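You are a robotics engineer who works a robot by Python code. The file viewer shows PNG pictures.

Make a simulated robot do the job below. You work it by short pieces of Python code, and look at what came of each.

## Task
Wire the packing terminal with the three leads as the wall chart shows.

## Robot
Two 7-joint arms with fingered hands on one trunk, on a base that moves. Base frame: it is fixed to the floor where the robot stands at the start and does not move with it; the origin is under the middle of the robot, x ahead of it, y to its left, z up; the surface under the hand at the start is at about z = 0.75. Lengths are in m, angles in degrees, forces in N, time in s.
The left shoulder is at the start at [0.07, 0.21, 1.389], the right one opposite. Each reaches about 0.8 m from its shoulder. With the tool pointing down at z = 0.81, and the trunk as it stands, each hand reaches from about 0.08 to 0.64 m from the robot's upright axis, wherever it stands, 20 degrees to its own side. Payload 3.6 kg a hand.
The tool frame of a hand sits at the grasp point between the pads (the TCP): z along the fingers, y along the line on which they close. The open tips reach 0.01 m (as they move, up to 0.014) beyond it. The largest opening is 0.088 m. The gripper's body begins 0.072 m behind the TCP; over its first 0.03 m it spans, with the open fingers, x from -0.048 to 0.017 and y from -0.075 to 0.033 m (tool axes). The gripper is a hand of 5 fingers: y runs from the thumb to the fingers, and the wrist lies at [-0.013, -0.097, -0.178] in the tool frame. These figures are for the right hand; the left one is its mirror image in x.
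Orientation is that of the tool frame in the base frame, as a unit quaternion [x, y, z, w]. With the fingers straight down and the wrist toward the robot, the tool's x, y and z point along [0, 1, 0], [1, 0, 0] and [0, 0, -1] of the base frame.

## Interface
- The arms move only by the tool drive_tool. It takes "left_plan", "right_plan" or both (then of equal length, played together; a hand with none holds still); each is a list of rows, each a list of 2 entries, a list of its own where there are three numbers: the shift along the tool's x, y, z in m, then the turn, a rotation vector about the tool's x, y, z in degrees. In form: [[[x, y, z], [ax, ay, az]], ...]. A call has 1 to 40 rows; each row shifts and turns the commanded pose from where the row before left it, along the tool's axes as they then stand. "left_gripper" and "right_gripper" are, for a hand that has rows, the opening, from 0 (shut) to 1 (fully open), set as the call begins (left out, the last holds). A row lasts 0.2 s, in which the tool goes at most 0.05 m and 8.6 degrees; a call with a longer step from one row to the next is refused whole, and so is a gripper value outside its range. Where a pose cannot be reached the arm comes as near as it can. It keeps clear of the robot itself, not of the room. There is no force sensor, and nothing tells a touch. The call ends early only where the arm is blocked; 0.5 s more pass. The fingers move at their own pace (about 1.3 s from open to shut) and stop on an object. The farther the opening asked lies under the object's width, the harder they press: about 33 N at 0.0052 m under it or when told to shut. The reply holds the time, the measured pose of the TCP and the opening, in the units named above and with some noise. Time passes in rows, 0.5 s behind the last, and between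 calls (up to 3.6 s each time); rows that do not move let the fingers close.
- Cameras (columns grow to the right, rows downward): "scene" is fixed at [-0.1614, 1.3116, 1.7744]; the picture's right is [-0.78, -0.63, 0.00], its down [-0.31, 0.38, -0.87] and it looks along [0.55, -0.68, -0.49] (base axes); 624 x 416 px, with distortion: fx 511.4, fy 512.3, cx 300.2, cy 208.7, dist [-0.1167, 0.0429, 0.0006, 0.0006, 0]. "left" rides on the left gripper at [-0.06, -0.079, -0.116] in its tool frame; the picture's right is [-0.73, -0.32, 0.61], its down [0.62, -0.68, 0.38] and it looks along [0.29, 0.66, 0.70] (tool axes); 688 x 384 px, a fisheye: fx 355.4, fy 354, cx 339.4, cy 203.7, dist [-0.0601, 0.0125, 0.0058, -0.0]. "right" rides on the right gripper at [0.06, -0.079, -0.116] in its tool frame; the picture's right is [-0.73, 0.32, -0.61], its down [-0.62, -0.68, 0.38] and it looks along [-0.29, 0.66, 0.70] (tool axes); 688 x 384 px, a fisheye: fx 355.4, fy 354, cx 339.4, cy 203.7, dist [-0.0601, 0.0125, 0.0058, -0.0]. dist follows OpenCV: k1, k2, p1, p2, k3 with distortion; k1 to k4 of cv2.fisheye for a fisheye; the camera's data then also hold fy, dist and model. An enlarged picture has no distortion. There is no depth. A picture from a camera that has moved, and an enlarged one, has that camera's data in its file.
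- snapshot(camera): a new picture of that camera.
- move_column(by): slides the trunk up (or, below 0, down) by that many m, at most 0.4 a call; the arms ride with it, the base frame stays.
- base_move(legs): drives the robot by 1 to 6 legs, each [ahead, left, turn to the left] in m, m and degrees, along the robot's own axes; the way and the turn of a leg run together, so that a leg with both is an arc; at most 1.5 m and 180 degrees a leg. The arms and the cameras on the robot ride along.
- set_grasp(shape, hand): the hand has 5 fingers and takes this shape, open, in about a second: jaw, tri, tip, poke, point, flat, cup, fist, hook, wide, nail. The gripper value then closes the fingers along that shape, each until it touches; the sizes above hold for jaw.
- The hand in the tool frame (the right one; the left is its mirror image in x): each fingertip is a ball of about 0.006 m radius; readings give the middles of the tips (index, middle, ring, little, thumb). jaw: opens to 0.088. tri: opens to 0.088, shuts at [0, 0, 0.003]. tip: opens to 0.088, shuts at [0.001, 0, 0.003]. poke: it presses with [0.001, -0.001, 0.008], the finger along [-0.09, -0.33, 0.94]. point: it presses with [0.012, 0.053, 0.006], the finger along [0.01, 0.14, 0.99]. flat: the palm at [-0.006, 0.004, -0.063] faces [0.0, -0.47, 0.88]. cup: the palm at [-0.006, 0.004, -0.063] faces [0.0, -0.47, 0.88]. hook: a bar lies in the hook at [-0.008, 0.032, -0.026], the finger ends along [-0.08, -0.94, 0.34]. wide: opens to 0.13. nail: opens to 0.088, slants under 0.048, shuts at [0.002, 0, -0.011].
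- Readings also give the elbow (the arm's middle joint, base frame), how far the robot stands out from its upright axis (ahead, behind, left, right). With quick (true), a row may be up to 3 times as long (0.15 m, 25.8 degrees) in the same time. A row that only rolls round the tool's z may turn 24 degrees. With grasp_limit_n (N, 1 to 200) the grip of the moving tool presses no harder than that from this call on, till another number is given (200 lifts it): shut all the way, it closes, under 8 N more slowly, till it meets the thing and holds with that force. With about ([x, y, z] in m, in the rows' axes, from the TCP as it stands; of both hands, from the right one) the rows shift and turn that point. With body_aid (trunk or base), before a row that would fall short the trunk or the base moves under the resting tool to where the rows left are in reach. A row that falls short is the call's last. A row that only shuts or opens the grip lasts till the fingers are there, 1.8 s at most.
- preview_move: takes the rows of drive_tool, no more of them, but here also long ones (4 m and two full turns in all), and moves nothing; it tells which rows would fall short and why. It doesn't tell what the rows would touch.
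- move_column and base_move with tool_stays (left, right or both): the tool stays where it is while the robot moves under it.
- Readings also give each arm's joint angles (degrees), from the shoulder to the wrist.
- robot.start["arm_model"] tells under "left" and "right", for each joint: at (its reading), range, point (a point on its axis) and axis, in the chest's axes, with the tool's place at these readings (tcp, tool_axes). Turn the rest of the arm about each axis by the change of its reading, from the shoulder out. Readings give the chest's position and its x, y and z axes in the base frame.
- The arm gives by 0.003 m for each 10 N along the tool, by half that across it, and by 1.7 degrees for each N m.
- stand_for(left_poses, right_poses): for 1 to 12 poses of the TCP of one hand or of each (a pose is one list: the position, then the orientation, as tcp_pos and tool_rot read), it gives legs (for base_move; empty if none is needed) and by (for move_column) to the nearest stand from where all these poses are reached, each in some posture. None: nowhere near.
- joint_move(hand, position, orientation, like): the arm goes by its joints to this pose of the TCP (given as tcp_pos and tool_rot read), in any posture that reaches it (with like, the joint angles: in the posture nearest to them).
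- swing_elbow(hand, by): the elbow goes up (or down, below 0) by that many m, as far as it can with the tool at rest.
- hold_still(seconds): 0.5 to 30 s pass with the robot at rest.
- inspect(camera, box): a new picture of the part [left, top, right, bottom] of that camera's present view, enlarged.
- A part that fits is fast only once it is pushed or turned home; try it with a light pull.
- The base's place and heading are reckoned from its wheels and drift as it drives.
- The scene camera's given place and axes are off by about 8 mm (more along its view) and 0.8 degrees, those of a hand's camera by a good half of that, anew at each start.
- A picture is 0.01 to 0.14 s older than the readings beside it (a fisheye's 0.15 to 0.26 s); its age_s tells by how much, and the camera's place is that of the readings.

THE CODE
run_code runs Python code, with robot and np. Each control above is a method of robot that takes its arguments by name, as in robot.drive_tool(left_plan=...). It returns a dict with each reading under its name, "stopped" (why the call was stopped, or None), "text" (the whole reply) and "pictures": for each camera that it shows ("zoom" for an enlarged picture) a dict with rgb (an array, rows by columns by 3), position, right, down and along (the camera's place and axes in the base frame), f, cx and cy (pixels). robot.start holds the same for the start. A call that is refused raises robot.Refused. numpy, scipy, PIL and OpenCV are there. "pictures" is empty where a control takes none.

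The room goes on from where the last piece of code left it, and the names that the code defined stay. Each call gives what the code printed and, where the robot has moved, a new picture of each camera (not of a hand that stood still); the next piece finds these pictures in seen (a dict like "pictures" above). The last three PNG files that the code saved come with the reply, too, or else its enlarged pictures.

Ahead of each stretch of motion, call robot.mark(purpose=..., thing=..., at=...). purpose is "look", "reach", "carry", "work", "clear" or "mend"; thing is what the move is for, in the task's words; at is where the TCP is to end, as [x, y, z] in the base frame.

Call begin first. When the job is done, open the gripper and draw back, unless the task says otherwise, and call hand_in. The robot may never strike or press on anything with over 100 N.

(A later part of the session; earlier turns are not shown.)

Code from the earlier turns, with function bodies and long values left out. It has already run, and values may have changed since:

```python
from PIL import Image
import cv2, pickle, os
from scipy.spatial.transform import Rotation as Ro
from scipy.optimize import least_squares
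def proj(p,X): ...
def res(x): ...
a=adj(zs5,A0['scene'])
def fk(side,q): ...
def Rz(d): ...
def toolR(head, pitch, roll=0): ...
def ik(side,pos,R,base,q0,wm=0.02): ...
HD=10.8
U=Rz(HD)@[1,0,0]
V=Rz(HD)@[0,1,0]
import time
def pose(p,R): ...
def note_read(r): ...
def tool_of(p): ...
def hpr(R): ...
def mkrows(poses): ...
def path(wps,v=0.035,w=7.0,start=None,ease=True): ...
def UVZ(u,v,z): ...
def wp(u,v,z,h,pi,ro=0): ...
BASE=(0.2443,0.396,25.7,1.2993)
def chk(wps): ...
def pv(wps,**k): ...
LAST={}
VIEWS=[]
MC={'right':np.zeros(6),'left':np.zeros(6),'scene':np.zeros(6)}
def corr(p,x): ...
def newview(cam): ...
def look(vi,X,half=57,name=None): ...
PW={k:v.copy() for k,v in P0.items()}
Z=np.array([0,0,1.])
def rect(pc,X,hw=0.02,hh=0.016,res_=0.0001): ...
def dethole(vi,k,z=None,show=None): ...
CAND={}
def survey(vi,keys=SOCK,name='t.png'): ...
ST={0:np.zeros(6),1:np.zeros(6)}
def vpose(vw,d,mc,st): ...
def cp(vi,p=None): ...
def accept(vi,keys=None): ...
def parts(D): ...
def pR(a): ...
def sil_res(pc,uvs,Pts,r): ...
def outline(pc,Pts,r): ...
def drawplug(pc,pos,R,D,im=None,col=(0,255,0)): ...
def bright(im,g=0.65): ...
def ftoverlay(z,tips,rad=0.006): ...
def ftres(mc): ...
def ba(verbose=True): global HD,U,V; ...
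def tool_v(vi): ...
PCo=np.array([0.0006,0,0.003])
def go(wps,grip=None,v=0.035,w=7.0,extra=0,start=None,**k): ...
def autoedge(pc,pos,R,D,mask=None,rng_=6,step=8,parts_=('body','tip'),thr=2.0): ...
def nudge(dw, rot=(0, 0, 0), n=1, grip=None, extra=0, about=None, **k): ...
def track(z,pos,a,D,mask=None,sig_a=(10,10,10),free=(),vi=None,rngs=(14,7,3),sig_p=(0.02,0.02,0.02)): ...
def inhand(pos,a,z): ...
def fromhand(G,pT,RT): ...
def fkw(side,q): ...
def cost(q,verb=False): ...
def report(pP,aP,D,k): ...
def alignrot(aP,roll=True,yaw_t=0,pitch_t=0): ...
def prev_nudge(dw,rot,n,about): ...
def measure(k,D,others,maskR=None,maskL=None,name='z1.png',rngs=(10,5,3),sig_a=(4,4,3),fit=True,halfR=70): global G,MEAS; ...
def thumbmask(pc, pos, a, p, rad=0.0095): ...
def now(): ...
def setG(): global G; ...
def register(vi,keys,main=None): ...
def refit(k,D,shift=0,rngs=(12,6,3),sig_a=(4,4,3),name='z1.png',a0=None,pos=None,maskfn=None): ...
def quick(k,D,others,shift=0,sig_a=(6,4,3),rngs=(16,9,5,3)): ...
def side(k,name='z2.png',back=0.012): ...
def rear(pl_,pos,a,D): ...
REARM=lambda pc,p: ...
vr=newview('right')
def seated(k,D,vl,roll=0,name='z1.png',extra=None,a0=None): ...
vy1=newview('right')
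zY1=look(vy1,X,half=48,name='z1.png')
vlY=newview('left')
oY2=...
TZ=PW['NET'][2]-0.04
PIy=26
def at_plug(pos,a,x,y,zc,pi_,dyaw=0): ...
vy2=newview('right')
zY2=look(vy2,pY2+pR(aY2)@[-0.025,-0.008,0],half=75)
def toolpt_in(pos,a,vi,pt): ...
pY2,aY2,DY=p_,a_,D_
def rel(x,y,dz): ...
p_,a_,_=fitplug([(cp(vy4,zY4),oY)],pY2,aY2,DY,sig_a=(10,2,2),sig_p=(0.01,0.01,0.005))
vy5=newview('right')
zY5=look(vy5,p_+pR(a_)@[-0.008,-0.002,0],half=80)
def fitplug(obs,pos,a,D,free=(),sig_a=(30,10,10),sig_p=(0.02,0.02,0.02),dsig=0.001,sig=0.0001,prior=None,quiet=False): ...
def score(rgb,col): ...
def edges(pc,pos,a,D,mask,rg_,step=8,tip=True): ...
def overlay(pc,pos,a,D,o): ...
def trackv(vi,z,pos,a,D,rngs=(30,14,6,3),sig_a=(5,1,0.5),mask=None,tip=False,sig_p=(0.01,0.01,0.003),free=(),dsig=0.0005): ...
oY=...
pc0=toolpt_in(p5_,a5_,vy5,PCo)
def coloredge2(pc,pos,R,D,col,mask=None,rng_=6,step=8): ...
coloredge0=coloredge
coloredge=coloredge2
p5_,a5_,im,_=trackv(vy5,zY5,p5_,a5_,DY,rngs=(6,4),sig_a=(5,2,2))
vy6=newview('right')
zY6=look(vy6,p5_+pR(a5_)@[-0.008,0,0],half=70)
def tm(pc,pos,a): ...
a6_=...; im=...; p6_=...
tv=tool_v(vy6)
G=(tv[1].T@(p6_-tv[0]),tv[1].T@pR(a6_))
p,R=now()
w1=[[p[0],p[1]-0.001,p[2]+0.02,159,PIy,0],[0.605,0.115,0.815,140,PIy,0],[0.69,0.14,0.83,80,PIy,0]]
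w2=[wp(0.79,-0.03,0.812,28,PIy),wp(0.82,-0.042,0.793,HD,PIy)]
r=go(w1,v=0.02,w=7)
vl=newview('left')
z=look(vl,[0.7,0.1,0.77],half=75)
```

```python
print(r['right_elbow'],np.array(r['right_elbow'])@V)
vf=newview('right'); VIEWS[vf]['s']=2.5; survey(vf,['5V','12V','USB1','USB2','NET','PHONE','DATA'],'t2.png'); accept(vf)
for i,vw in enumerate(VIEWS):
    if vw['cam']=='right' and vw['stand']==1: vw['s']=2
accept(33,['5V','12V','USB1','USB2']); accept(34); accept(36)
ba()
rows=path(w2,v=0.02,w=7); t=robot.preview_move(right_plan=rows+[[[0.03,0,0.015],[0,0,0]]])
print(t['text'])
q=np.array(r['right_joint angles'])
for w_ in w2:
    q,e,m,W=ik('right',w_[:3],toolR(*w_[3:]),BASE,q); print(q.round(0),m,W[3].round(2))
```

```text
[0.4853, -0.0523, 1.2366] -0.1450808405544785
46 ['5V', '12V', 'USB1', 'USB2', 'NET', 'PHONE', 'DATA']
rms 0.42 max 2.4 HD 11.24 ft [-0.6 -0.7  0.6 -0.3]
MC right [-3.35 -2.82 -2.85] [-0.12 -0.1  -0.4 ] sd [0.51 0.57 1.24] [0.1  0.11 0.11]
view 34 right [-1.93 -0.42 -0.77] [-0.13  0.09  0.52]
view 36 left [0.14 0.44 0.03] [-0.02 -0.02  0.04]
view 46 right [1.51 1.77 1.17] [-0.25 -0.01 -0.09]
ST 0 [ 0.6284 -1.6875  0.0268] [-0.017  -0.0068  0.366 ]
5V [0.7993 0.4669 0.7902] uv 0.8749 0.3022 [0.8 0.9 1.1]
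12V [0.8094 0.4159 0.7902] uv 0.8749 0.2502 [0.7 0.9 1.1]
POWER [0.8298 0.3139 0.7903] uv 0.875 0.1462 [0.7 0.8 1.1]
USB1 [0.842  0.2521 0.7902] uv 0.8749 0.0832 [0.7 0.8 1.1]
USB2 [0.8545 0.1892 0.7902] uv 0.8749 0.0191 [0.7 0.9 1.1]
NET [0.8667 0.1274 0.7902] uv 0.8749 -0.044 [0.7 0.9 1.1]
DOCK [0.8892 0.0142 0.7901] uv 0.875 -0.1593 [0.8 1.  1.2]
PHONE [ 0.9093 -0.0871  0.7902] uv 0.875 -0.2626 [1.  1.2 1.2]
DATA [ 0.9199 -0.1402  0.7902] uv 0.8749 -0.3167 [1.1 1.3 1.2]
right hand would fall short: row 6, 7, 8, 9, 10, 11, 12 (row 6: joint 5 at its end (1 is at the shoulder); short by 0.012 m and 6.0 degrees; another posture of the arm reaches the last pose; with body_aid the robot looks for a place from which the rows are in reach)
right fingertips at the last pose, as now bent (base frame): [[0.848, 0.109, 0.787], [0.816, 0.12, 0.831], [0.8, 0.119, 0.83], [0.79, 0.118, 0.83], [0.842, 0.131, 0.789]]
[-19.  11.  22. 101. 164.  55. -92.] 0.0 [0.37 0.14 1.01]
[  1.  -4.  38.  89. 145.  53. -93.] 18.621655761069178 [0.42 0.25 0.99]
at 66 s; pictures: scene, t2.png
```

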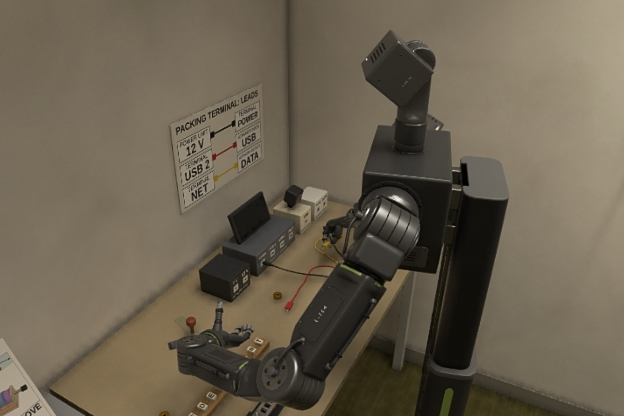

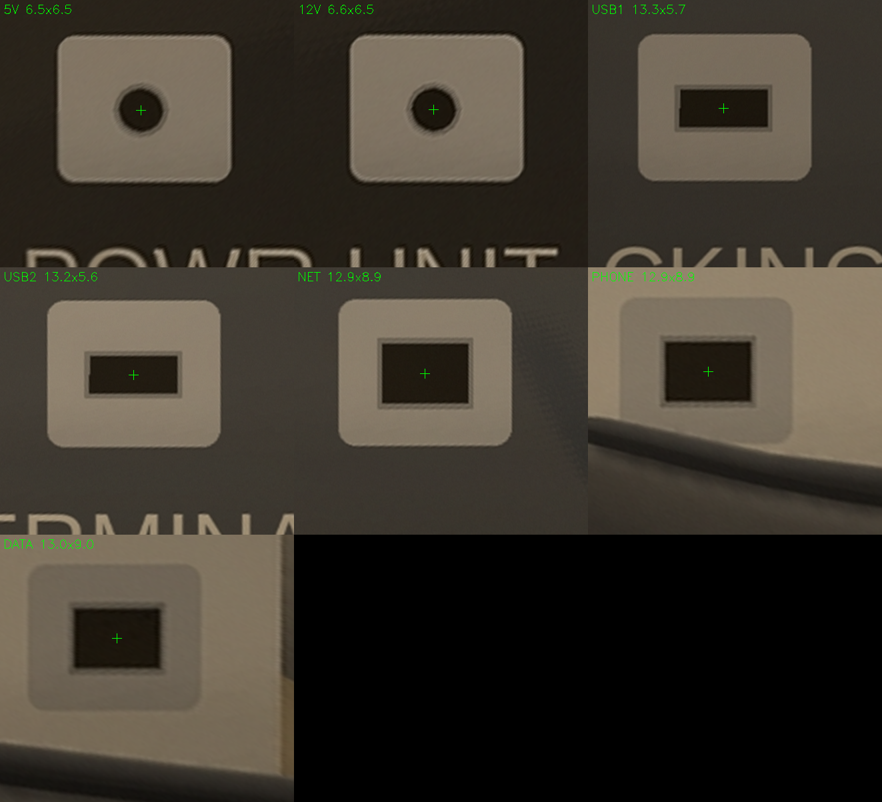

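```python
qn=np.array(r['right_joint angles'],float)
# self-motion with the elbow going down
q=qn.copy(); t0_,R0_,W0=fk('right',q)[:3]
for i in range(60):
    t,Rr,pts,axs=fk('right',q); J=np.vstack([np.cross(axs,t-pts).T,0.3*axs.T])
    n=np.linalg.svd(J)[2][-1]; dz=(fk('right',q+n*0.1)[2][3]-pts[3])[2]
    if i==0: sg=n*np.sign(-dz)
    n=n*np.sign(n@sg); sg=n
    e=np.r_[t0_-t,0.3*Ro.from_matrix(R0_@Rr.T).as_rotvec()]
    q=q+np.degrees(np.linalg.pinv(J)@e)+n*4
    if i%8==7: print(q.round(0),(pts[3][2]+1.3).round(3))
for w_ in [w2[0],wp(0.75,-0.015,0.825,55,PIy)]:
    qt=ik('right',w_[:3],toolR(*w_[3:]),BASE,[-20,10,20,110,-10,-55,80])[0]; print('target',qt.round(0))
    for s in np.linspace(0,1,6):
        t,R,W=fkw('right',qn+s*(qt-qn)); print('  ',t.round(3),hpr(R).round(0))
```

```text
[-60.  65.   4. 108. 146.  19. -40.] 1.213
[-58.  57.   9. 108. 165.  16. -64.] 1.192
[-57.  51.  12. 108. 184.  15. -89.] 1.175
[ -54.   45.   15.  108.  203.   17. -113.] 1.156
[ -51.   36.   20.  108.  220.   21. -138.] 1.13
[ -44.   24.   27.  108.  231.   32. -161.] 1.091
[ -34.    9.   39.  108.  232.   47. -179.] 1.044
target [-17.   8.  25. 101. -15. -54.  84.]
   [0.688 0.136 0.832] [80. 26. -0.]
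   [0.715 0.198 0.865] [85. 41. -4.]
   [0.735 0.22  0.871] [86. 43. -5.]
   [0.762 0.208 0.854] [77. 39. -3.]
   [0.786 0.17  0.83 ] [57. 32.  0.]
   [0.781 0.123 0.812] [28. 26. -0.]
target [-32.  16.  26. 107.  14. -40.  58.]
   [0.688 0.136 0.832] [80. 26. -0.]
   [0.704 0.191 0.861] [85. 39. -4.]
   [0.714 0.215 0.875] [88. 43. -6.]
   [0.726 0.211 0.868] [85. 40. -5.]
   [0.739 0.181 0.848] [74. 34. -2.]
   [0.739 0.131 0.825] [55. 26. -0.]
at 66 s; pictures: none, as the robot has not moved
```

```python
w_=w2[0]; qt=ik('right',w_[:3],toolR(*w_[3:]),BASE,[-20,10,20,110,-10,-55,80])[0]
r=robot.joint_move(hand='right',position=[float(a) for a in w_[:3]],orientation=[float(a) for a in Ro.from_matrix(toolR(*w_[3:])).as_quat()],like=[float(a) for a in qt]); LAST['r']=r
print(r['stopped'],r['right_tcp_pos'],r['right_joint angles'],r['right_width'])
vr=newview('right'); VIEWS[vr]['s']=2; survey(vr,['USB2','NET','DOCK','PHONE','DATA'],'t3.png'); register(vr,['USB2','NET','DOCK','PHONE','DATA']); os.remove('t3.png')
pos,a=fromhand(G,*tool_v(vr)); z=look(vr,pos,half=70)
pos,a,im,_=trackv(vr,z,pos,a,DY,rngs=(25,12,6,4),sig_a=(5,4,3),mask=tm(cp(vr,z),pos,a),sig_p=(0.002,0.002,0.001))
Image.fromarray(im).save('z1.png')
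tv=tool_v(vr); G=(tv[1].T@(pos-tv[0]),tv[1].T@pR(a))
def tool_for(k,gap,D,yaw=0,pitch=0,roll=0,dv=0,dz=0):
    Rp=pR([HD+yaw,pitch,roll]); pos=PW[k]-gap*U+dv*V+dz*Z-Rp[:,0]*D['tl']
    R=Rp@G[1].T; return list(pos-R@G[0])+list(hpr(R))
print(tool_for('NET',0.025,DY))
vl=newview('left'); VIEWS[vl]['d']=VIEWS[vlY]['d'].copy(); z=look(vl,[0.72,0.1,0.77],half=75); Image.fromarray(bright(z['rgb'])[::-1,::-1]).save('z3.png')
```

```text
Traceback (most recent call last):
  File "code68", line 3, in <module>
    r=robot.joint_move(hand='right',position=[float(a) for a in w_[:3]],orientation=[float(a) for a in Ro.from_matrix(toolR(*w_[3:])).as_quat()],like=[float(a) for a in qt]); LAST['r']=r
Refused: it found no way there; nothing moved
at 66 s; pictures: scene
```

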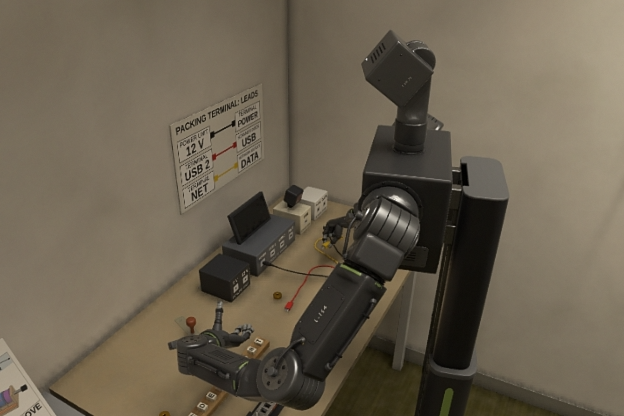

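```python
def pvt(wps,v=0.02,w=7,start=None):
    rows=path(wps,v=v,w=w,start=start); return len(rows),robot.preview_move(right_plan=rows)['text'].split('\n')[0]
fin=[wp(0.82,-0.042,0.793,HD,PIy),wp(0.86,-0.042,0.793,HD,PIy)]
t0=time.time()
opts={'a':[wp(0.72,0.0,0.83,45,PIy),wp(0.76,-0.02,0.82,15,PIy)],
'b':[wp(0.76,0.0,0.83,75,40),wp(0.79,-0.03,0.82,35,38)],
'c':[wp(0.76,0.0,0.83,75,12),wp(0.79,-0.03,0.82,35,15)],
'd':[wp(0.75,0.0,0.83,70,PIy,-15),wp(0.79,-0.03,0.82,30,PIy,-15)],
'e':[wp(0.75,0.0,0.83,70,PIy,15),wp(0.79,-0.03,0.82,30,PIy,15)],
'f':[wp(0.78,0.03,0.83,75,PIy),wp(0.80,0.02,0.82,35,PIy)],
'g':[wp(0.72,0.04,0.83,50,PIy),wp(0.77,0.03,0.82,10,PIy)],
'h':[wp(0.78,-0.04,0.83,80,PIy),wp(0.81,-0.04,0.82,45,PIy)]}
for k,o in opts.items():
    for v_,w_ in[(0.02,7),(0.04,8.4)]:
        n,t=pvt(o+fin,v_,w_); print(k,n,t[:150])
print(time.time()-t0)
```

```text
a 16 right hand would fall short: row 7, 8, 9, 10, 11, 12, 13, 14 (row 7: joint 5 at its end (1 is at the shoulder); short by 0.006 m and 7.0 degrees; anot
a 12 right hand would fall short: row 6, 7, 8, 9, 10, 11, 12 (row 6: joint 5 at its end (1 is at the shoulder); short by 0.005 m and 6.0 degrees; another p
b 16 every row is in reach
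b 12 every row is in reach
c 16 right hand would fall short: row 4, 5, 6, 7, 8, 9, 10, 12, 13, 14, 15 (row 4: joint 3, 5 at its end (1 is at the shoulder); short by 0.009 m and 3.0 d
c 12 right hand would fall short: row 3, 4, 5, 6, 7, 8, 10, 11, 12 (row 3: joint 3, 5 at its end (1 is at the shoulder); short by 0.011 m and 4.0 degrees; 
d 16 every row is in reach
d 12 every row is in reach
e 16 right hand would fall short: row 6, 7, 8, 9, 10, 11, 12, 13, 14, 15 (row 6: joint 3, 5 at its end (1 is at the shoulder); short by 0.008 m and 7.0 deg
e 12 right hand would fall short: row 5, 6, 7, 8, 9, 10, 11, 12 (row 5: joint 3, 5 at its end (1 is at the shoulder); short by 0.01 m and 9.0 degrees; anot
f 17 right hand would fall short: row 8, 9, 10, 11, 12, 13, 14, 15, 16 (row 8: joint 5 at its end (1 is at the shoulder); short by 0.002 m and 6.0 degrees;
f 12 right hand would fall short: row 5, 6, 7, 8, 9, 10, 11, 12 (row 5: joint 5 at its end (1 is at the shoulder); short by 0.002 m and 5.0 degrees; anothe
g 18 every row is in reach
g 13 every row is in reach
h 18 right hand would fall short: row 10, 11, 12, 13, 14, 15, 16, 17 (row 10: joint 3, 5 at its end (1 is at the shoulder); short by 0.003 m and 4.0 degree
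h 13 right hand would fall short: row 7, 8, 9, 10, 11, 12, 13 (row 7: joint 3, 5 at its end (1 is at the shoulder); short by 0.003 m and 4.0 degrees; anoth
2.9682857990264893
at 66 s; pictures: scene
```

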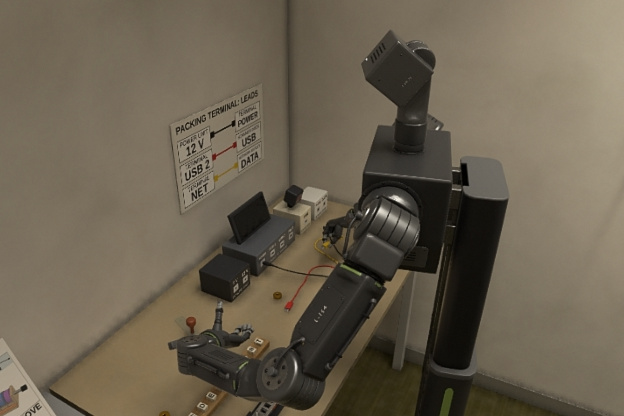

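```python
def tool_for(k,gap,D,yaw=0,pitch=0,roll=0,dv=0,dz=0):
    Rp=pR([HD+yaw,pitch,roll]); pos=PW[k]-gap*U+dv*V+dz*Z-Rp[:,0]*D['tl']
    R=Rp@G[1].T; return list(pos-R@G[0])+list(hpr(R))
pos,a=fromhand(G,*tool_v(vf)); z=look(vf,pos,half=70)
pos,a,im,_=trackv(vf,z,pos,a,DY,rngs=(25,12,6,4),sig_a=(5,4,3),mask=tm(cp(vf,z),pos,a),sig_p=(0.002,0.002,0.001))
tv=tool_v(vf); G=(tv[1].T@(pos-tv[0]),tv[1].T@pR(a))
wN=tool_for('NET',0.025,DY); print(np.round(wN,4))
ws=[wp(0.76,0.0,0.83,75,40,-5),wp(0.79,-0.03,0.818,35,38,-5),wN]
n,t=pvt(ws+[tool_for('NET',-0.02,DY)]); print(t)
if 'every' in t:
    r=go(ws,v=0.02,w=7,extra=1); print(r['right_elbow'])
    vl=newview('left'); VIEWS[vl]['d']=VIEWS[vlY]['d'].copy(); z=look(vl,[0.72,0.1,0.77],half=75); Image.fromarray(bright(z['rgb'])[::-1,::-1]).save('z3.png')
```

```text
fit rms 0.51 n 79 pos [0.6977 0.1539 0.8279] ypr [81.4  2.4 -4. ] sd [0.17 0.05 0.26] [0.3 0.4 1.1] {}
[ 0.8121  0.121   0.793   9.7657 28.015   4.1177]
every row is in reach
stopped None t 69.6 tcp [0.8108 0.12   0.7913] [ 9.53 27.96  4.14] read [0.8105, 0.1203, 0.791] w 0.0143 q [-11.9, 22.6, 9.0, 89.9, 163.5, 66.2, -59.9] chest 1.2997
tips [0.0003, 0.015, 0.0021] [0.0, -0.007, 0.001]
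[0.4273, 0.1127, 1.0197]
at 70 s; pictures: scene, right, z3.png
```

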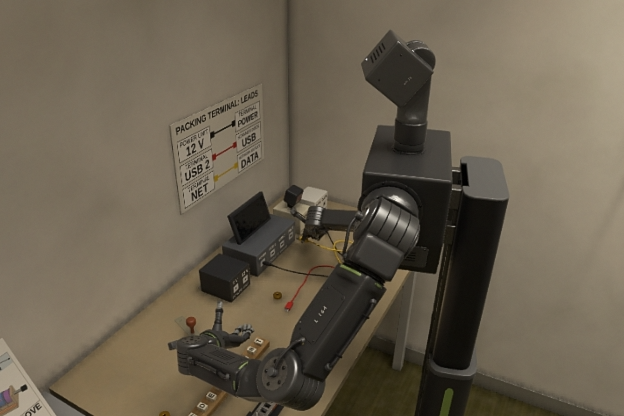

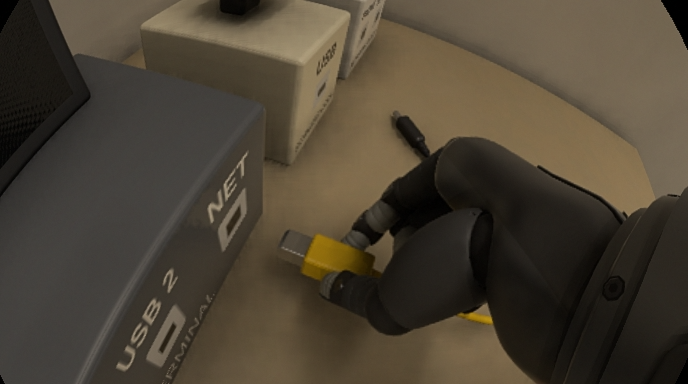

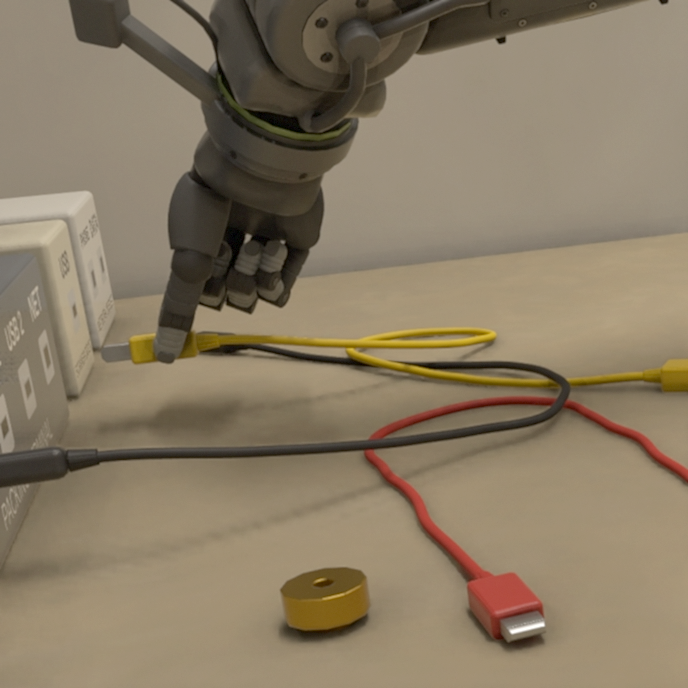

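```python
def register(vi,keys,main=None):
    vw=VIEWS[vi]; vw['d']=np.zeros(6); t,R=vpose(vw,vw['d'],MC[vw['cam']],ST[vw['stand']]); ks=[]
    sc_=2.0 if vw['cam']=='right' else 1.0
    for k in keys:
        if (vi,k) in CAND:
            c=R.T@(PW[k]-t); e=np.linalg.norm(c[:2]/c[2]-CAND[(vi,k)])/(1+np.sum((c[:2]/c[2])**2))
            graze=(PW[k]-t)@U/np.linalg.norm(PW[k]-t)
            if e<(0.004+0.002/np.linalg.norm(c))*sc_ and graze>0.085: ks.append(k)
    def res(y):
        d=(y-1)*1e-3; t,R=vpose(vw,d,MC[vw['cam']],ST[vw['stand']]); r=[]
        for k in ks:
            c=R.T@(PW[k]-t); r.append((c[:2]/c[2]-CAND[(vi,k)])/(0.0002 if k==main else 0.0005))
        r+= [d[:3]/0.0007/sc_,d[3:]/np.radians(0.12)/sc_]
        return np.concatenate(r)
    s=least_squares(res,np.ones(6),diff_step=1e-3,loss='soft_l1'); vw['d']=(s.x-1)*1e-3
    print('reg',vw['cam'],ks,(vw['d'][:3]*1e3).round(2),np.degrees(vw['d'][3:]).round(2),'rms %.2f'%np.sqrt(np.mean(s.fun**2)))
LEFTK=['5V','12V','USB1','USB2']
def views(k,rk,lk,keepR=False):
    global MEAS
    vr=newview('right'); vl=newview('left'); VIEWS[vr]['s']=2
    if keepR: VIEWS[vr]['d']=VIEWS[MEAS['vr']]['d'].copy()
    else: survey(vr,rk,name='t3.png'); register(vr,rk,k)
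    survey(vl,lk,name='t3.png'); register(vl,lk,k)
    if os.path.exists('t3.png'): os.remove('t3.png')
    pos,a=fromhand(G,*tool_v(vr))
    zr=look(vr,pos,half=70); zl=look(vl,pos,half=40)
    MEAS=dict(vr=vr,vl=vl,pr=cp(vr,zr),pl=cp(vl,zl),pos=pos,a=a)
def stereo(k,D,pos=None,a=None,rngs=(20,10,6,4),sig_a=(5,4,3),sig_p=(0.005,0.005,0.005),tip=True,extra=None,free=(),name='z1.png',mf=None):
    pr,pl_=MEAS['pr'],MEAS['pl']; pos=MEAS['pos'] if pos is None else np.array(pos); a=MEAS['a'] if a is None else np.array(a,float); prior=(pos.copy(),a.copy()); D2=D
    def facemask(pc,p):
        g=(PW[k]-pos)@U
        if g>D['tl']+0.001: return True
        B=proj(pc,pos+U*(g-0.002)); e=proj(pc,pos+U*(g+0.002))-B
        if pc is pr:
            # the top edge of the housing may hide the front of the plug
            E=proj(pc,[PW[k]+0.043*Z-0.02*V,PW[k]+0.043*Z+0.04*V]); n=np.array([E[1,1]-E[0,1],E[0,0]-E[1,0]]); n/=np.linalg.norm(n); n=n if n@e>0 else -n
            if (p-E[0])@n>-12: return False
        return (p-B)@e<0
    for i,rg_ in enumerate(rngs):
        last=i==len(rngs)-1
        mk=lambda pc:(lambda p:thumbmask(pc,pos,a,p) and facemask(pc,p) and (mf is None or mf(pc,p)))
        oR=edges(pr,pos,a,D,mk(pr),rg_,tip=tip); oL=edges(pl_,pos,a,D,mk(pl_),max(3,rg_*2//3),step=4,tip=tip)
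        if extra:
            for o,e in zip((oR,oL),extra):
                for kk in e: o[kk]=list(o.get(kk,[]))+[np.array(q,float) for q in e[kk]]
        pos,a,D2=fitplug([(pr,oR),(pl_,oL)],pos,a,D,sig_a=sig_a,sig_p=sig_p,prior=prior,quiet=not last,sig=0.0001 if rg_<10 else 0.0004,free=free if last else (),dsig=0.0005)
    ims=[]
    for pc,o in((pr,oR),(pl_,oL)):
        im=overlay(pc,pos,a,D2,o); q=proj(pc,PW[k]); cv2.drawMarker(im,(int(round(q[0])),int(round(q[1]))),(0,255,255),cv2.MARKER_CROSS,10); ims.append(im)
    Image.fromarray(np.hstack(ims)).save(name)
    MEAS['pos']=pos; MEAS['a']=a; MEAS['D']=D2
    print('gap body-face %.2f mm'%((PW[k]-pos)@U*1e3))
    tip_,d=report(pos,a,D2,k); return pos,a,tip_,d
views('NET',['USB2','NET','DOCK','PHONE'],LEFTK+['NET'])
pP,aP,tip,d=stereo('NET',DY,tip=False)
Image.fromarray(np.hstack([bright(MEAS['pr']['rgb']),bright(MEAS['pl']['rgb'])])).save('z2.png')
```

```text
48 ['USB2', 'NET', 'DOCK', 'PHONE']
reg right ['USB2', 'NET', 'DOCK', 'PHONE'] [ 0.16 -0.45  0.7 ] [-0.16 -0.34 -0.26] rms 0.57
49 ['5V', '12V', 'USB1', 'USB2', 'NET']
reg left ['5V', '12V', 'USB1', 'USB2', 'NET'] [-0.62  0.74  0.79] [-0.02 -0.03 -0.02] rms 0.52
fit rms 0.71 n 116 pos [0.8303 0.1193 0.7879] ypr [11.4 -0.5 10.3] sd [0.03 0.07 0.11] [0.3 0.4 0.7] {}
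gap body-face 37.28 mm
to go (mm): u 25.59 v 0.73 z 2.13  yaw err 0.2 pitch -0.5 roll 10.3
at 70 s; pictures: z1.png, z2.png
```

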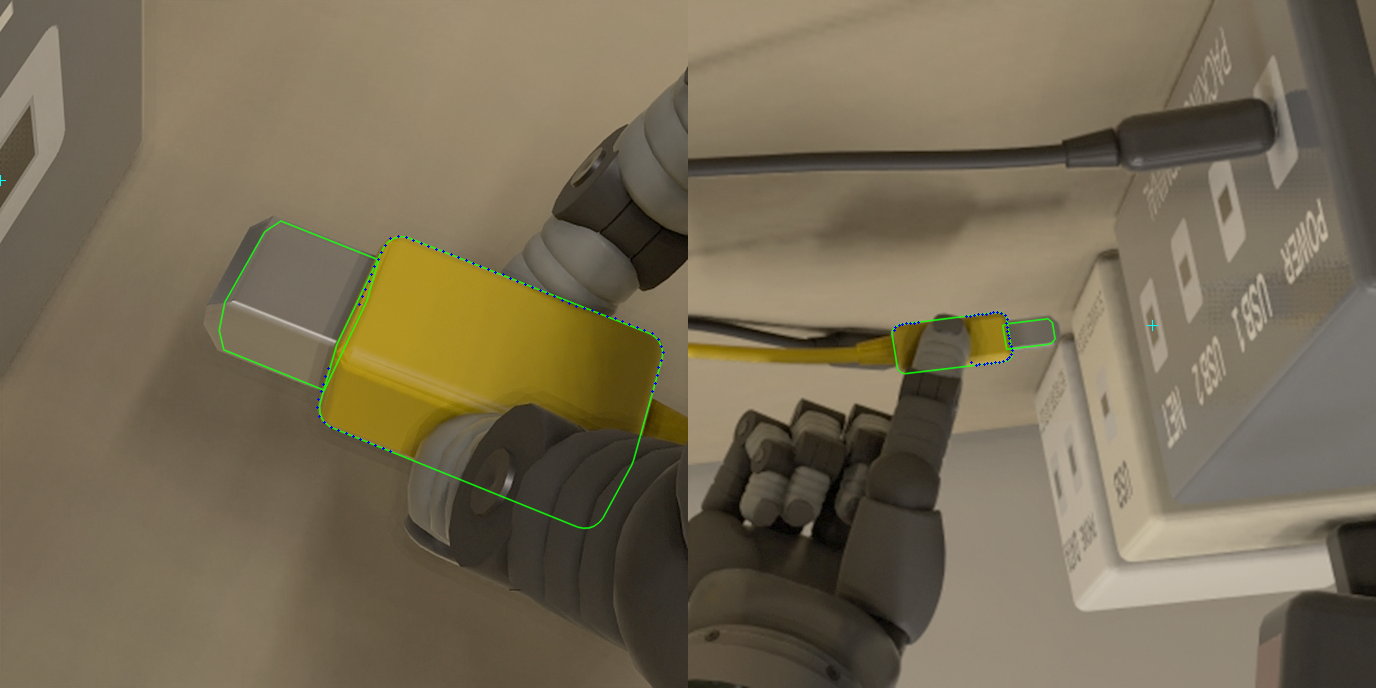

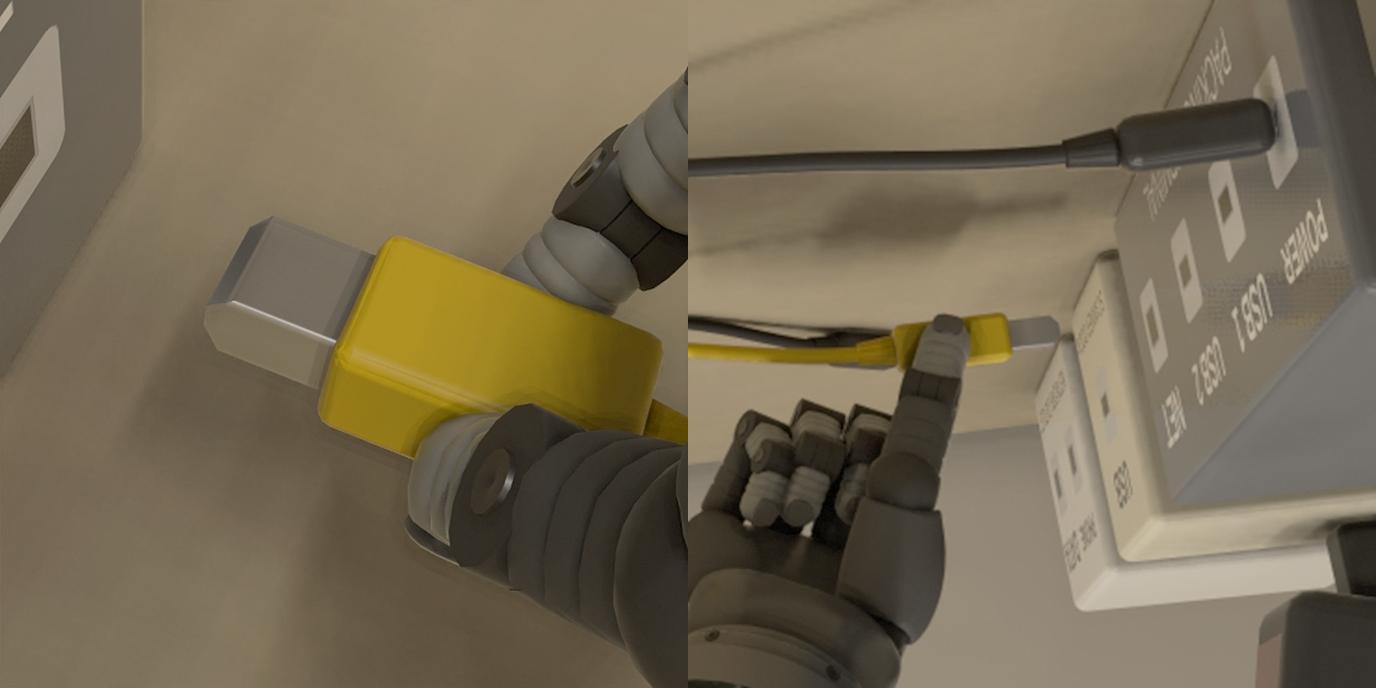

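```python
def tipverts(D):
    x1=D['tl']-D['cl']; w,h,c=D['tw']/2,D['th']/2,D['ch']
    return {'A':[x1,-w,h],'B':[x1,w,h],'E':[x1,w,-h],'C':[0,w,h],'D':[0,-w,h],'a':[D['tl'],-w+c,h-c],'b':[D['tl'],w-c,h-c],'e':[D['tl'],w-c,-h+c]}
def jointfit(items,D,free):
    # items: (list of (camera, silhouette points, vertex points), pos, ypr, sig_a, sig_p)
    D=dict(D); x0=np.concatenate([np.r_[it[1],np.radians(it[2])] for it in items]+[[D[k] for k in free]]); n=len(items)
    sc=np.r_[np.tile([0.001]*3+[0.03]*3,n),[0.001]*len(free)]
    def res(y):
        x=x0+y*sc; Dd=dict(D); Dd.update(zip(free,x[6*n:])); pp=parts(Dd); tv=tipverts(Dd); r=[]
        for i,it in enumerate(items):
            pos=x[6*i:6*i+3]; R=pR(np.degrees(x[6*i+3:6*i+6]))
            for pc,sil,vs in it[0]:
                s=max(1e-4,np.linalg.norm(it[1]-pc['position'])/pc['f']*1.2)
                for k,uv in sil.items():
                    if len(uv):
                        e=sil_res(pc,uv,pp[k][0]@R.T+pos,pp[k][1])/s*(0.6 if len(uv)>30 else 1); r.append(np.sign(e)*np.sqrt(2*(np.sqrt(1+e*e)-1)))
                for k,uv in vs.items(): r.append((proj(pc,pos+R@tv[k])-uv)/1.5)
            r.append((x[6*i:6*i+3]-x0[6*i:6*i+3])/it[4]); r.append((x[6*i+3:6*i+6]-x0[6*i+3:6*i+6])/np.radians(it[3]))
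        r.append((x[6*n:]-x0[6*n:])/0.001)
        return np.concatenate(r)
    jac=lambda y:np.stack([(res(y+0.01*e)-res(y-0.01*e))/0.02 for e in np.eye(len(y))],1)
    s=least_squares(res,np.zeros(len(x0)),jac=jac,method='lm',max_nfev=20); x=x0+s.x*sc; D.update(zip(free,x[6*n:]))
    sd=np.sqrt(np.diag(np.linalg.inv(s.jac.T@s.jac)))*sc
    print('rms %.2f'%np.sqrt(np.mean(s.fun**2)),{k:round(float(D[k])*1e3,2) for k in free})
    out=[]
    for i in range(n):
        out.append((x[6*i:6*i+3],np.degrees(x[6*i+3:6*i+6]))); print(' ',out[-1][0],out[-1][1].round(1),'sd',np.degrees(sd[6*i+3:6*i+6]).round(1))
    return out,D
pr,pl_=MEAS['pr'],MEAS['pl']
oR=edges(pr,pP,aP,DY,tm(pr,pP,aP),4,tip=False); oL=edges(pl_,pP,aP,DY,tm(pl_,pP,aP),3,step=4,tip=False)
oL['tip']=[(330,319),(345,318),(360,317),(370,325),(371,335),(362,344),(345,346),(330,348)]
c2=cp(vy2,zY2); o2=edges(c2,pY2,aY2,DY,lambda p:p[1]>300 or p[0]>350,4,tip=False)
DY.update(tl=0.013,th=0.008,cl=0.0018,ch=0.0012)
out,DY2=jointfit([([(pr,oR,{'A':(272,216),'B':(232,302),'E':(219,351),'C':(334,341),'a':(250,228),'b':(205,308),'e':(204,324)}),(pl_,oL,{})],pP,aP,(5,5,10),(0.005,)*3),
 ([(c2,o2,{'A':(80,217),'B':(32,285),'E':(35,324),'C':(112,318)})],np.r_[pY2[:2],TZ+0.007],[162.7,0.5,0],(5,1,0.5),(0.005,0.005,0.0015)),
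 ([(cp(vy1,zY1),{'body':oY2['body']},{'A':(222,293),'B':(194,381),'E':(190,421),'C':(292,401)})],np.r_[pY2[:2],TZ+0.007],[162.7,0.5,0],(5,1,0.5),(0.005,0.005,0.001))],DY,('L','W','H','r','tl','tw','th','ch','cl'))
Image.fromarray(np.hstack([bright(drawplug(pr,out[0][0],pR(out[0][1]),DY2)),bright(drawplug(pl_,out[0][0],pR(out[0][1]),DY2))])).save('z1.png')
tip,d=report(*out[0],DY2,'NET')
```

```text
rms 1.00 {'L': 30.0, 'W': 17.27, 'H': 12.7, 'r': 2.18, 'tl': 12.94, 'tw': 11.22, 'th': 7.77, 'ch': 1.1, 'cl': 2.2}
  [0.8305 0.1195 0.788 ] [12.5 -1.1  7.5] sd [0.3 0.4 0.8]
  [0.5601 0.1122 0.7553] [161.    3.    0.2] sd [0.4 0.6 0.5]
  [0.5607 0.1121 0.7582] [162.7   0.2   0.6] sd [0.4 0.7 0.5]
to go (mm): u 24.11 v 0.35 z 1.95  yaw err 1.2 pitch -1.1 roll 7.5
at 70 s; pictures: z1.png
```

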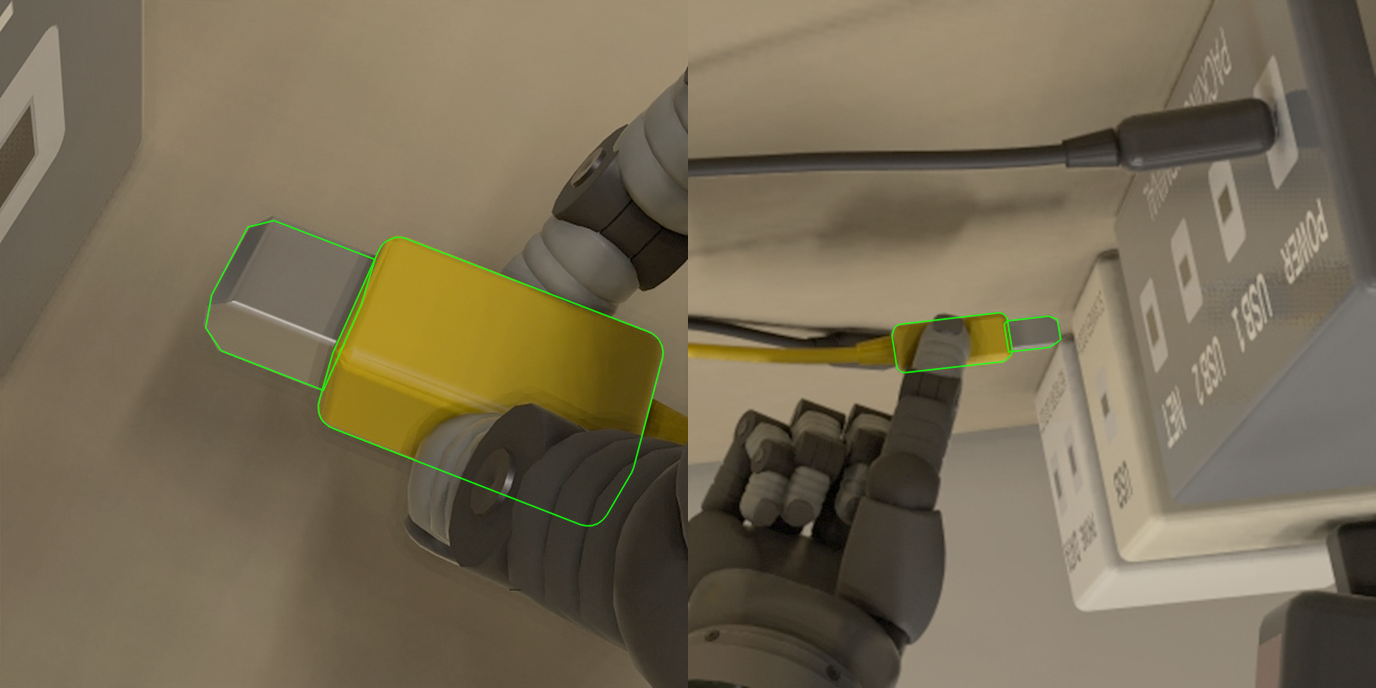

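```python
DY.update(L=0.030,W=0.0171,H=0.0129,r=0.0021,tl=0.013,tw=0.0116,th=0.0079,ch=0.0012,cl=0.0022)
pP,aP=out[0][0],np.array([12.1,-0.8,8.0]); MEAS['pos'],MEAS['a']=pP,aP; setG()
tip,d=report(pP,aP,DY,'NET'); rot=alignrot(aP)
txt=prev_nudge(d+0.02*U,rot,6,tip); print(txt)
if 'every row' in txt:
    r=nudge(d-0.005*U,rot,n=4,about=tip,extra=1)
    views('NET',['USB2','NET','DOCK','PHONE'],LEFTK+['NET'])
    pP,aP,tip,d=stereo('NET',DY,sig_a=(3,3,3))
```

```text
to go (mm): u 24.05 v 0.43 z 2.02  yaw err 0.9 pitch -0.8 roll 8.0
every row is in reach
stopped None t 71.1 tcp [0.8287 0.1261 0.794 ] [ 8.95 27.61 -3.87] read [0.8286, 0.1262, 0.7929] w 0.0143 q [-5.7, 15.9, 11.3, 84.9, 149.3, 66.4, -63.1]
tips [-0.0007, 0.0144, 0.0018] [0.0006, -0.0076, 0.0015]
50 ['USB2', 'NET', 'DOCK', 'PHONE']
reg right ['USB2', 'NET', 'DOCK', 'PHONE'] [-0.12 -0.31  1.22] [-0.14 -0.05  0.01] rms 0.39
51 ['5V', '12V', 'USB1', 'USB2', 'NET']
reg left ['5V', '12V', 'USB1', 'USB2', 'NET'] [-0.67  0.17  0.44] [-0.03 -0.03 -0.03] rms 0.53
fit rms 0.70 n 180 pos [0.8481 0.1244 0.7909] ypr [11.6 -1.1  0.2] sd [0.03 0.06 0.07] [0.2 0.3 0.6] {}
gap body-face 18.83 mm
to go (mm): u 5.83 v -0.85 z -0.99  yaw err 0.3 pitch -1.1 roll 0.2
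at 71 s; pictures: scene, right, z1.png
```

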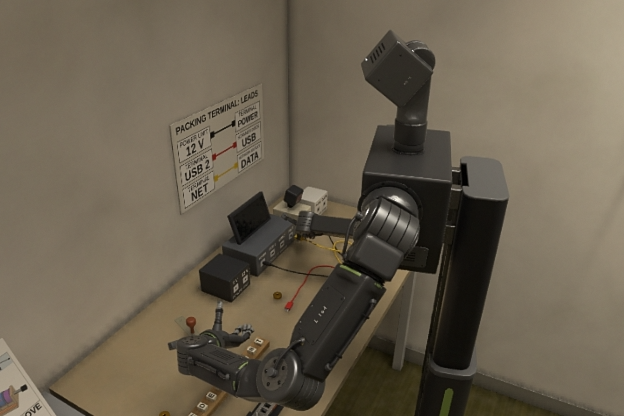

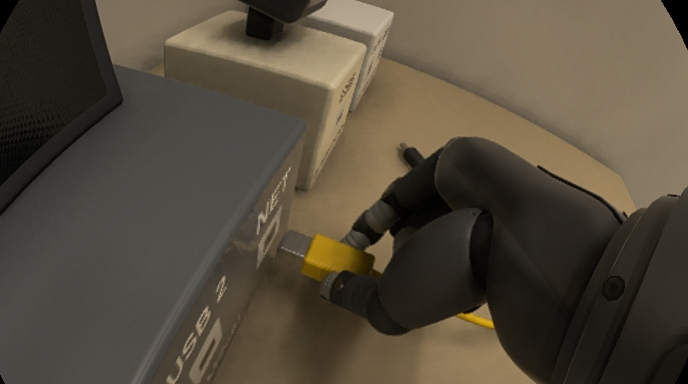

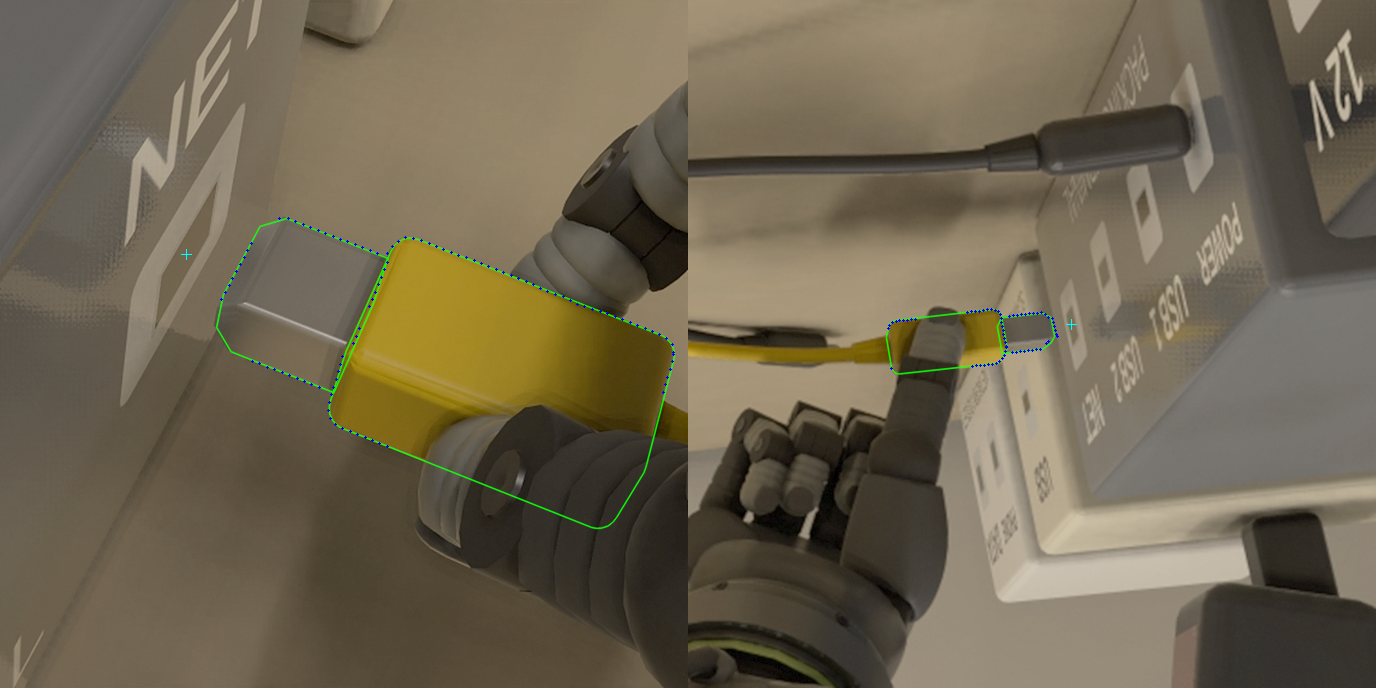

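```python
def moves(segs,grip=None,extra=0):
    # segs: list of (world shift, rows); no turn
    p,R=now(); rows=[]
    for dw,n in segs: rows+=[[[float(a) for a in R.T@np.array(dw)/n],[0,0,0]]]*n
    a=dict(right_plan=rows+[[[0,0,0],[0,0,0]]]*extra)
    if grip is not None: a['right_gripper']=grip
    r=robot.drive_tool(**a); LAST['r']=r; p2,R2=now()
    print('stopped',r['stopped'],'t',r['t'],'moved uvz',np.round([(p2-p)@U*1e3,(p2-p)@V*1e3,(p2-p)[2]*1e3],1),hpr(R2).round(2),'w',r['right_width'],'q',r['right_joint angles'])
    print('tips',r['right_fingertips'][0],r['right_fingertips'][4])
    return r
setG()
robot.mark(purpose='work',thing='yellow lead plug into terminal NET',at=[float(a) for a in PW['NET']-0.018*U])
lat=d-(d@U)*U
r=moves([(0.003*U+0.85*lat,1),(0.0105*U,5)],extra=1)
views('NET',['USB2','DOCK'],LEFTK,keepR=True)
pP,aP,tip,d=stereo('NET',DY,sig_a=(4,3,3),rngs=(30,14,6,4))
```

```text
stopped None t 72.6 moved uvz [10.2 -1.2 -1.4] [ 8.69 27.55 -3.84] w 0.0144 q [-2.6, 13.4, 14.0, 81.9, 147.0, 64.3, -65.7]
tips [-0.0001, 0.0156, 0.0027] [-0.0014, -0.0065, 0.0012]
53 ['5V', '12V', 'USB1', 'USB2']
reg left ['5V', '12V', 'USB1', 'USB2'] [-0.67  0.21  0.44] [-0.06 -0.03 -0.02] rms 0.54
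fit rms 0.61 n 138 pos [0.8578 0.1251 0.79  ] ypr [11.5 -2.2 -0.1] sd [0.03 0.07 0.09] [0.3 0.3 0.7] {}
gap body-face 9.20 mm
to go (mm): u -3.79 v 0.40 z -0.31  yaw err 0.2 pitch -2.2 roll -0.1
at 73 s; pictures: scene, right, z1.png
```

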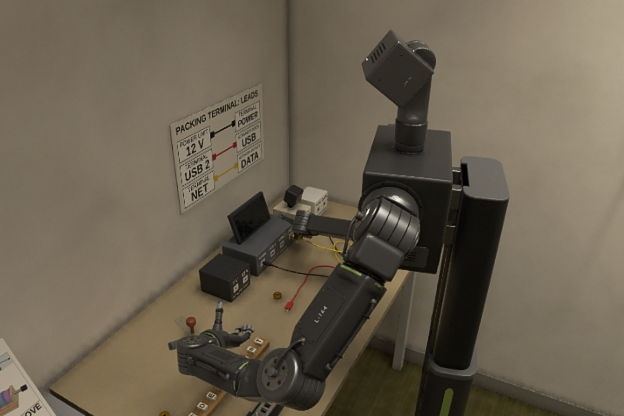

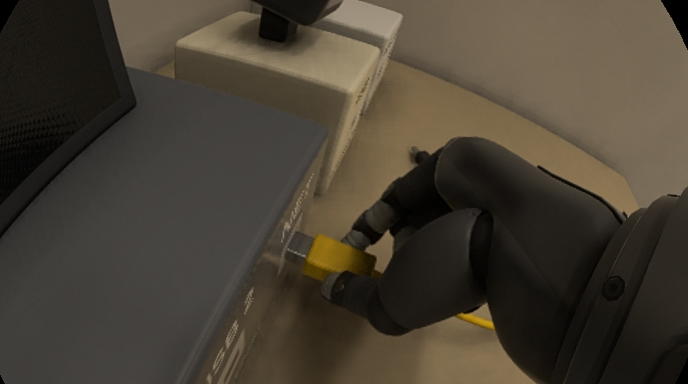

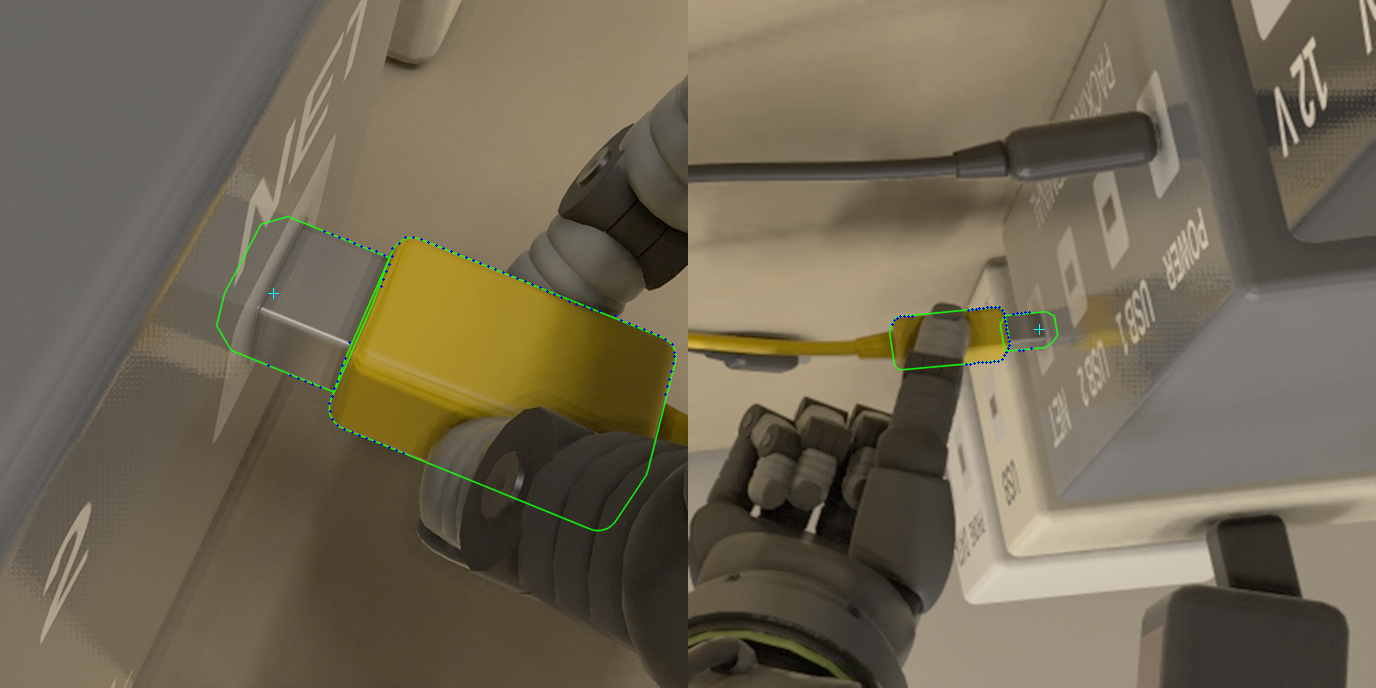

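```python
setG()
r=moves([(0.003*U+0.001*Z+0.0005*V,2),(0.005*U+0.0003*Z,3)],extra=1)
views('NET',['USB2','DOCK'],LEFTK,keepR=True)
pP,aP,tip,d=stereo('NET',DY,sig_a=(4,3,3),rngs=(30,14,6,4))
```

```text
stopped None t 73.9 moved uvz [ 6.6 -1.7  0.6] [ 8.55 27.53 -3.8 ] w 0.0142 q [-1.2, 13.6, 13.9, 80.5, 147.0, 64.5, -65.9]
tips [-0.0006, 0.0141, 0.0013] [-0.002, -0.0075, 0.0002]
55 ['5V', '12V', 'USB1', 'USB2']
reg left ['5V', '12V', 'USB1', 'USB2'] [ 0.35  0.08 -0.27] [-0.01 -0.01  0.05] rms 0.40
fit rms 0.58 n 111 pos [0.863  0.1247 0.7902] ypr [13.2  0.4 -1.1] sd [0.04 0.09 0.12] [0.3 0.4 0.9] {}
gap body-face 4.15 mm
to go (mm): u -8.84 v 1.49 z 0.08  yaw err 1.9 pitch 0.4 roll -1.1
at 74 s; pictures: scene, right, z1.png
```

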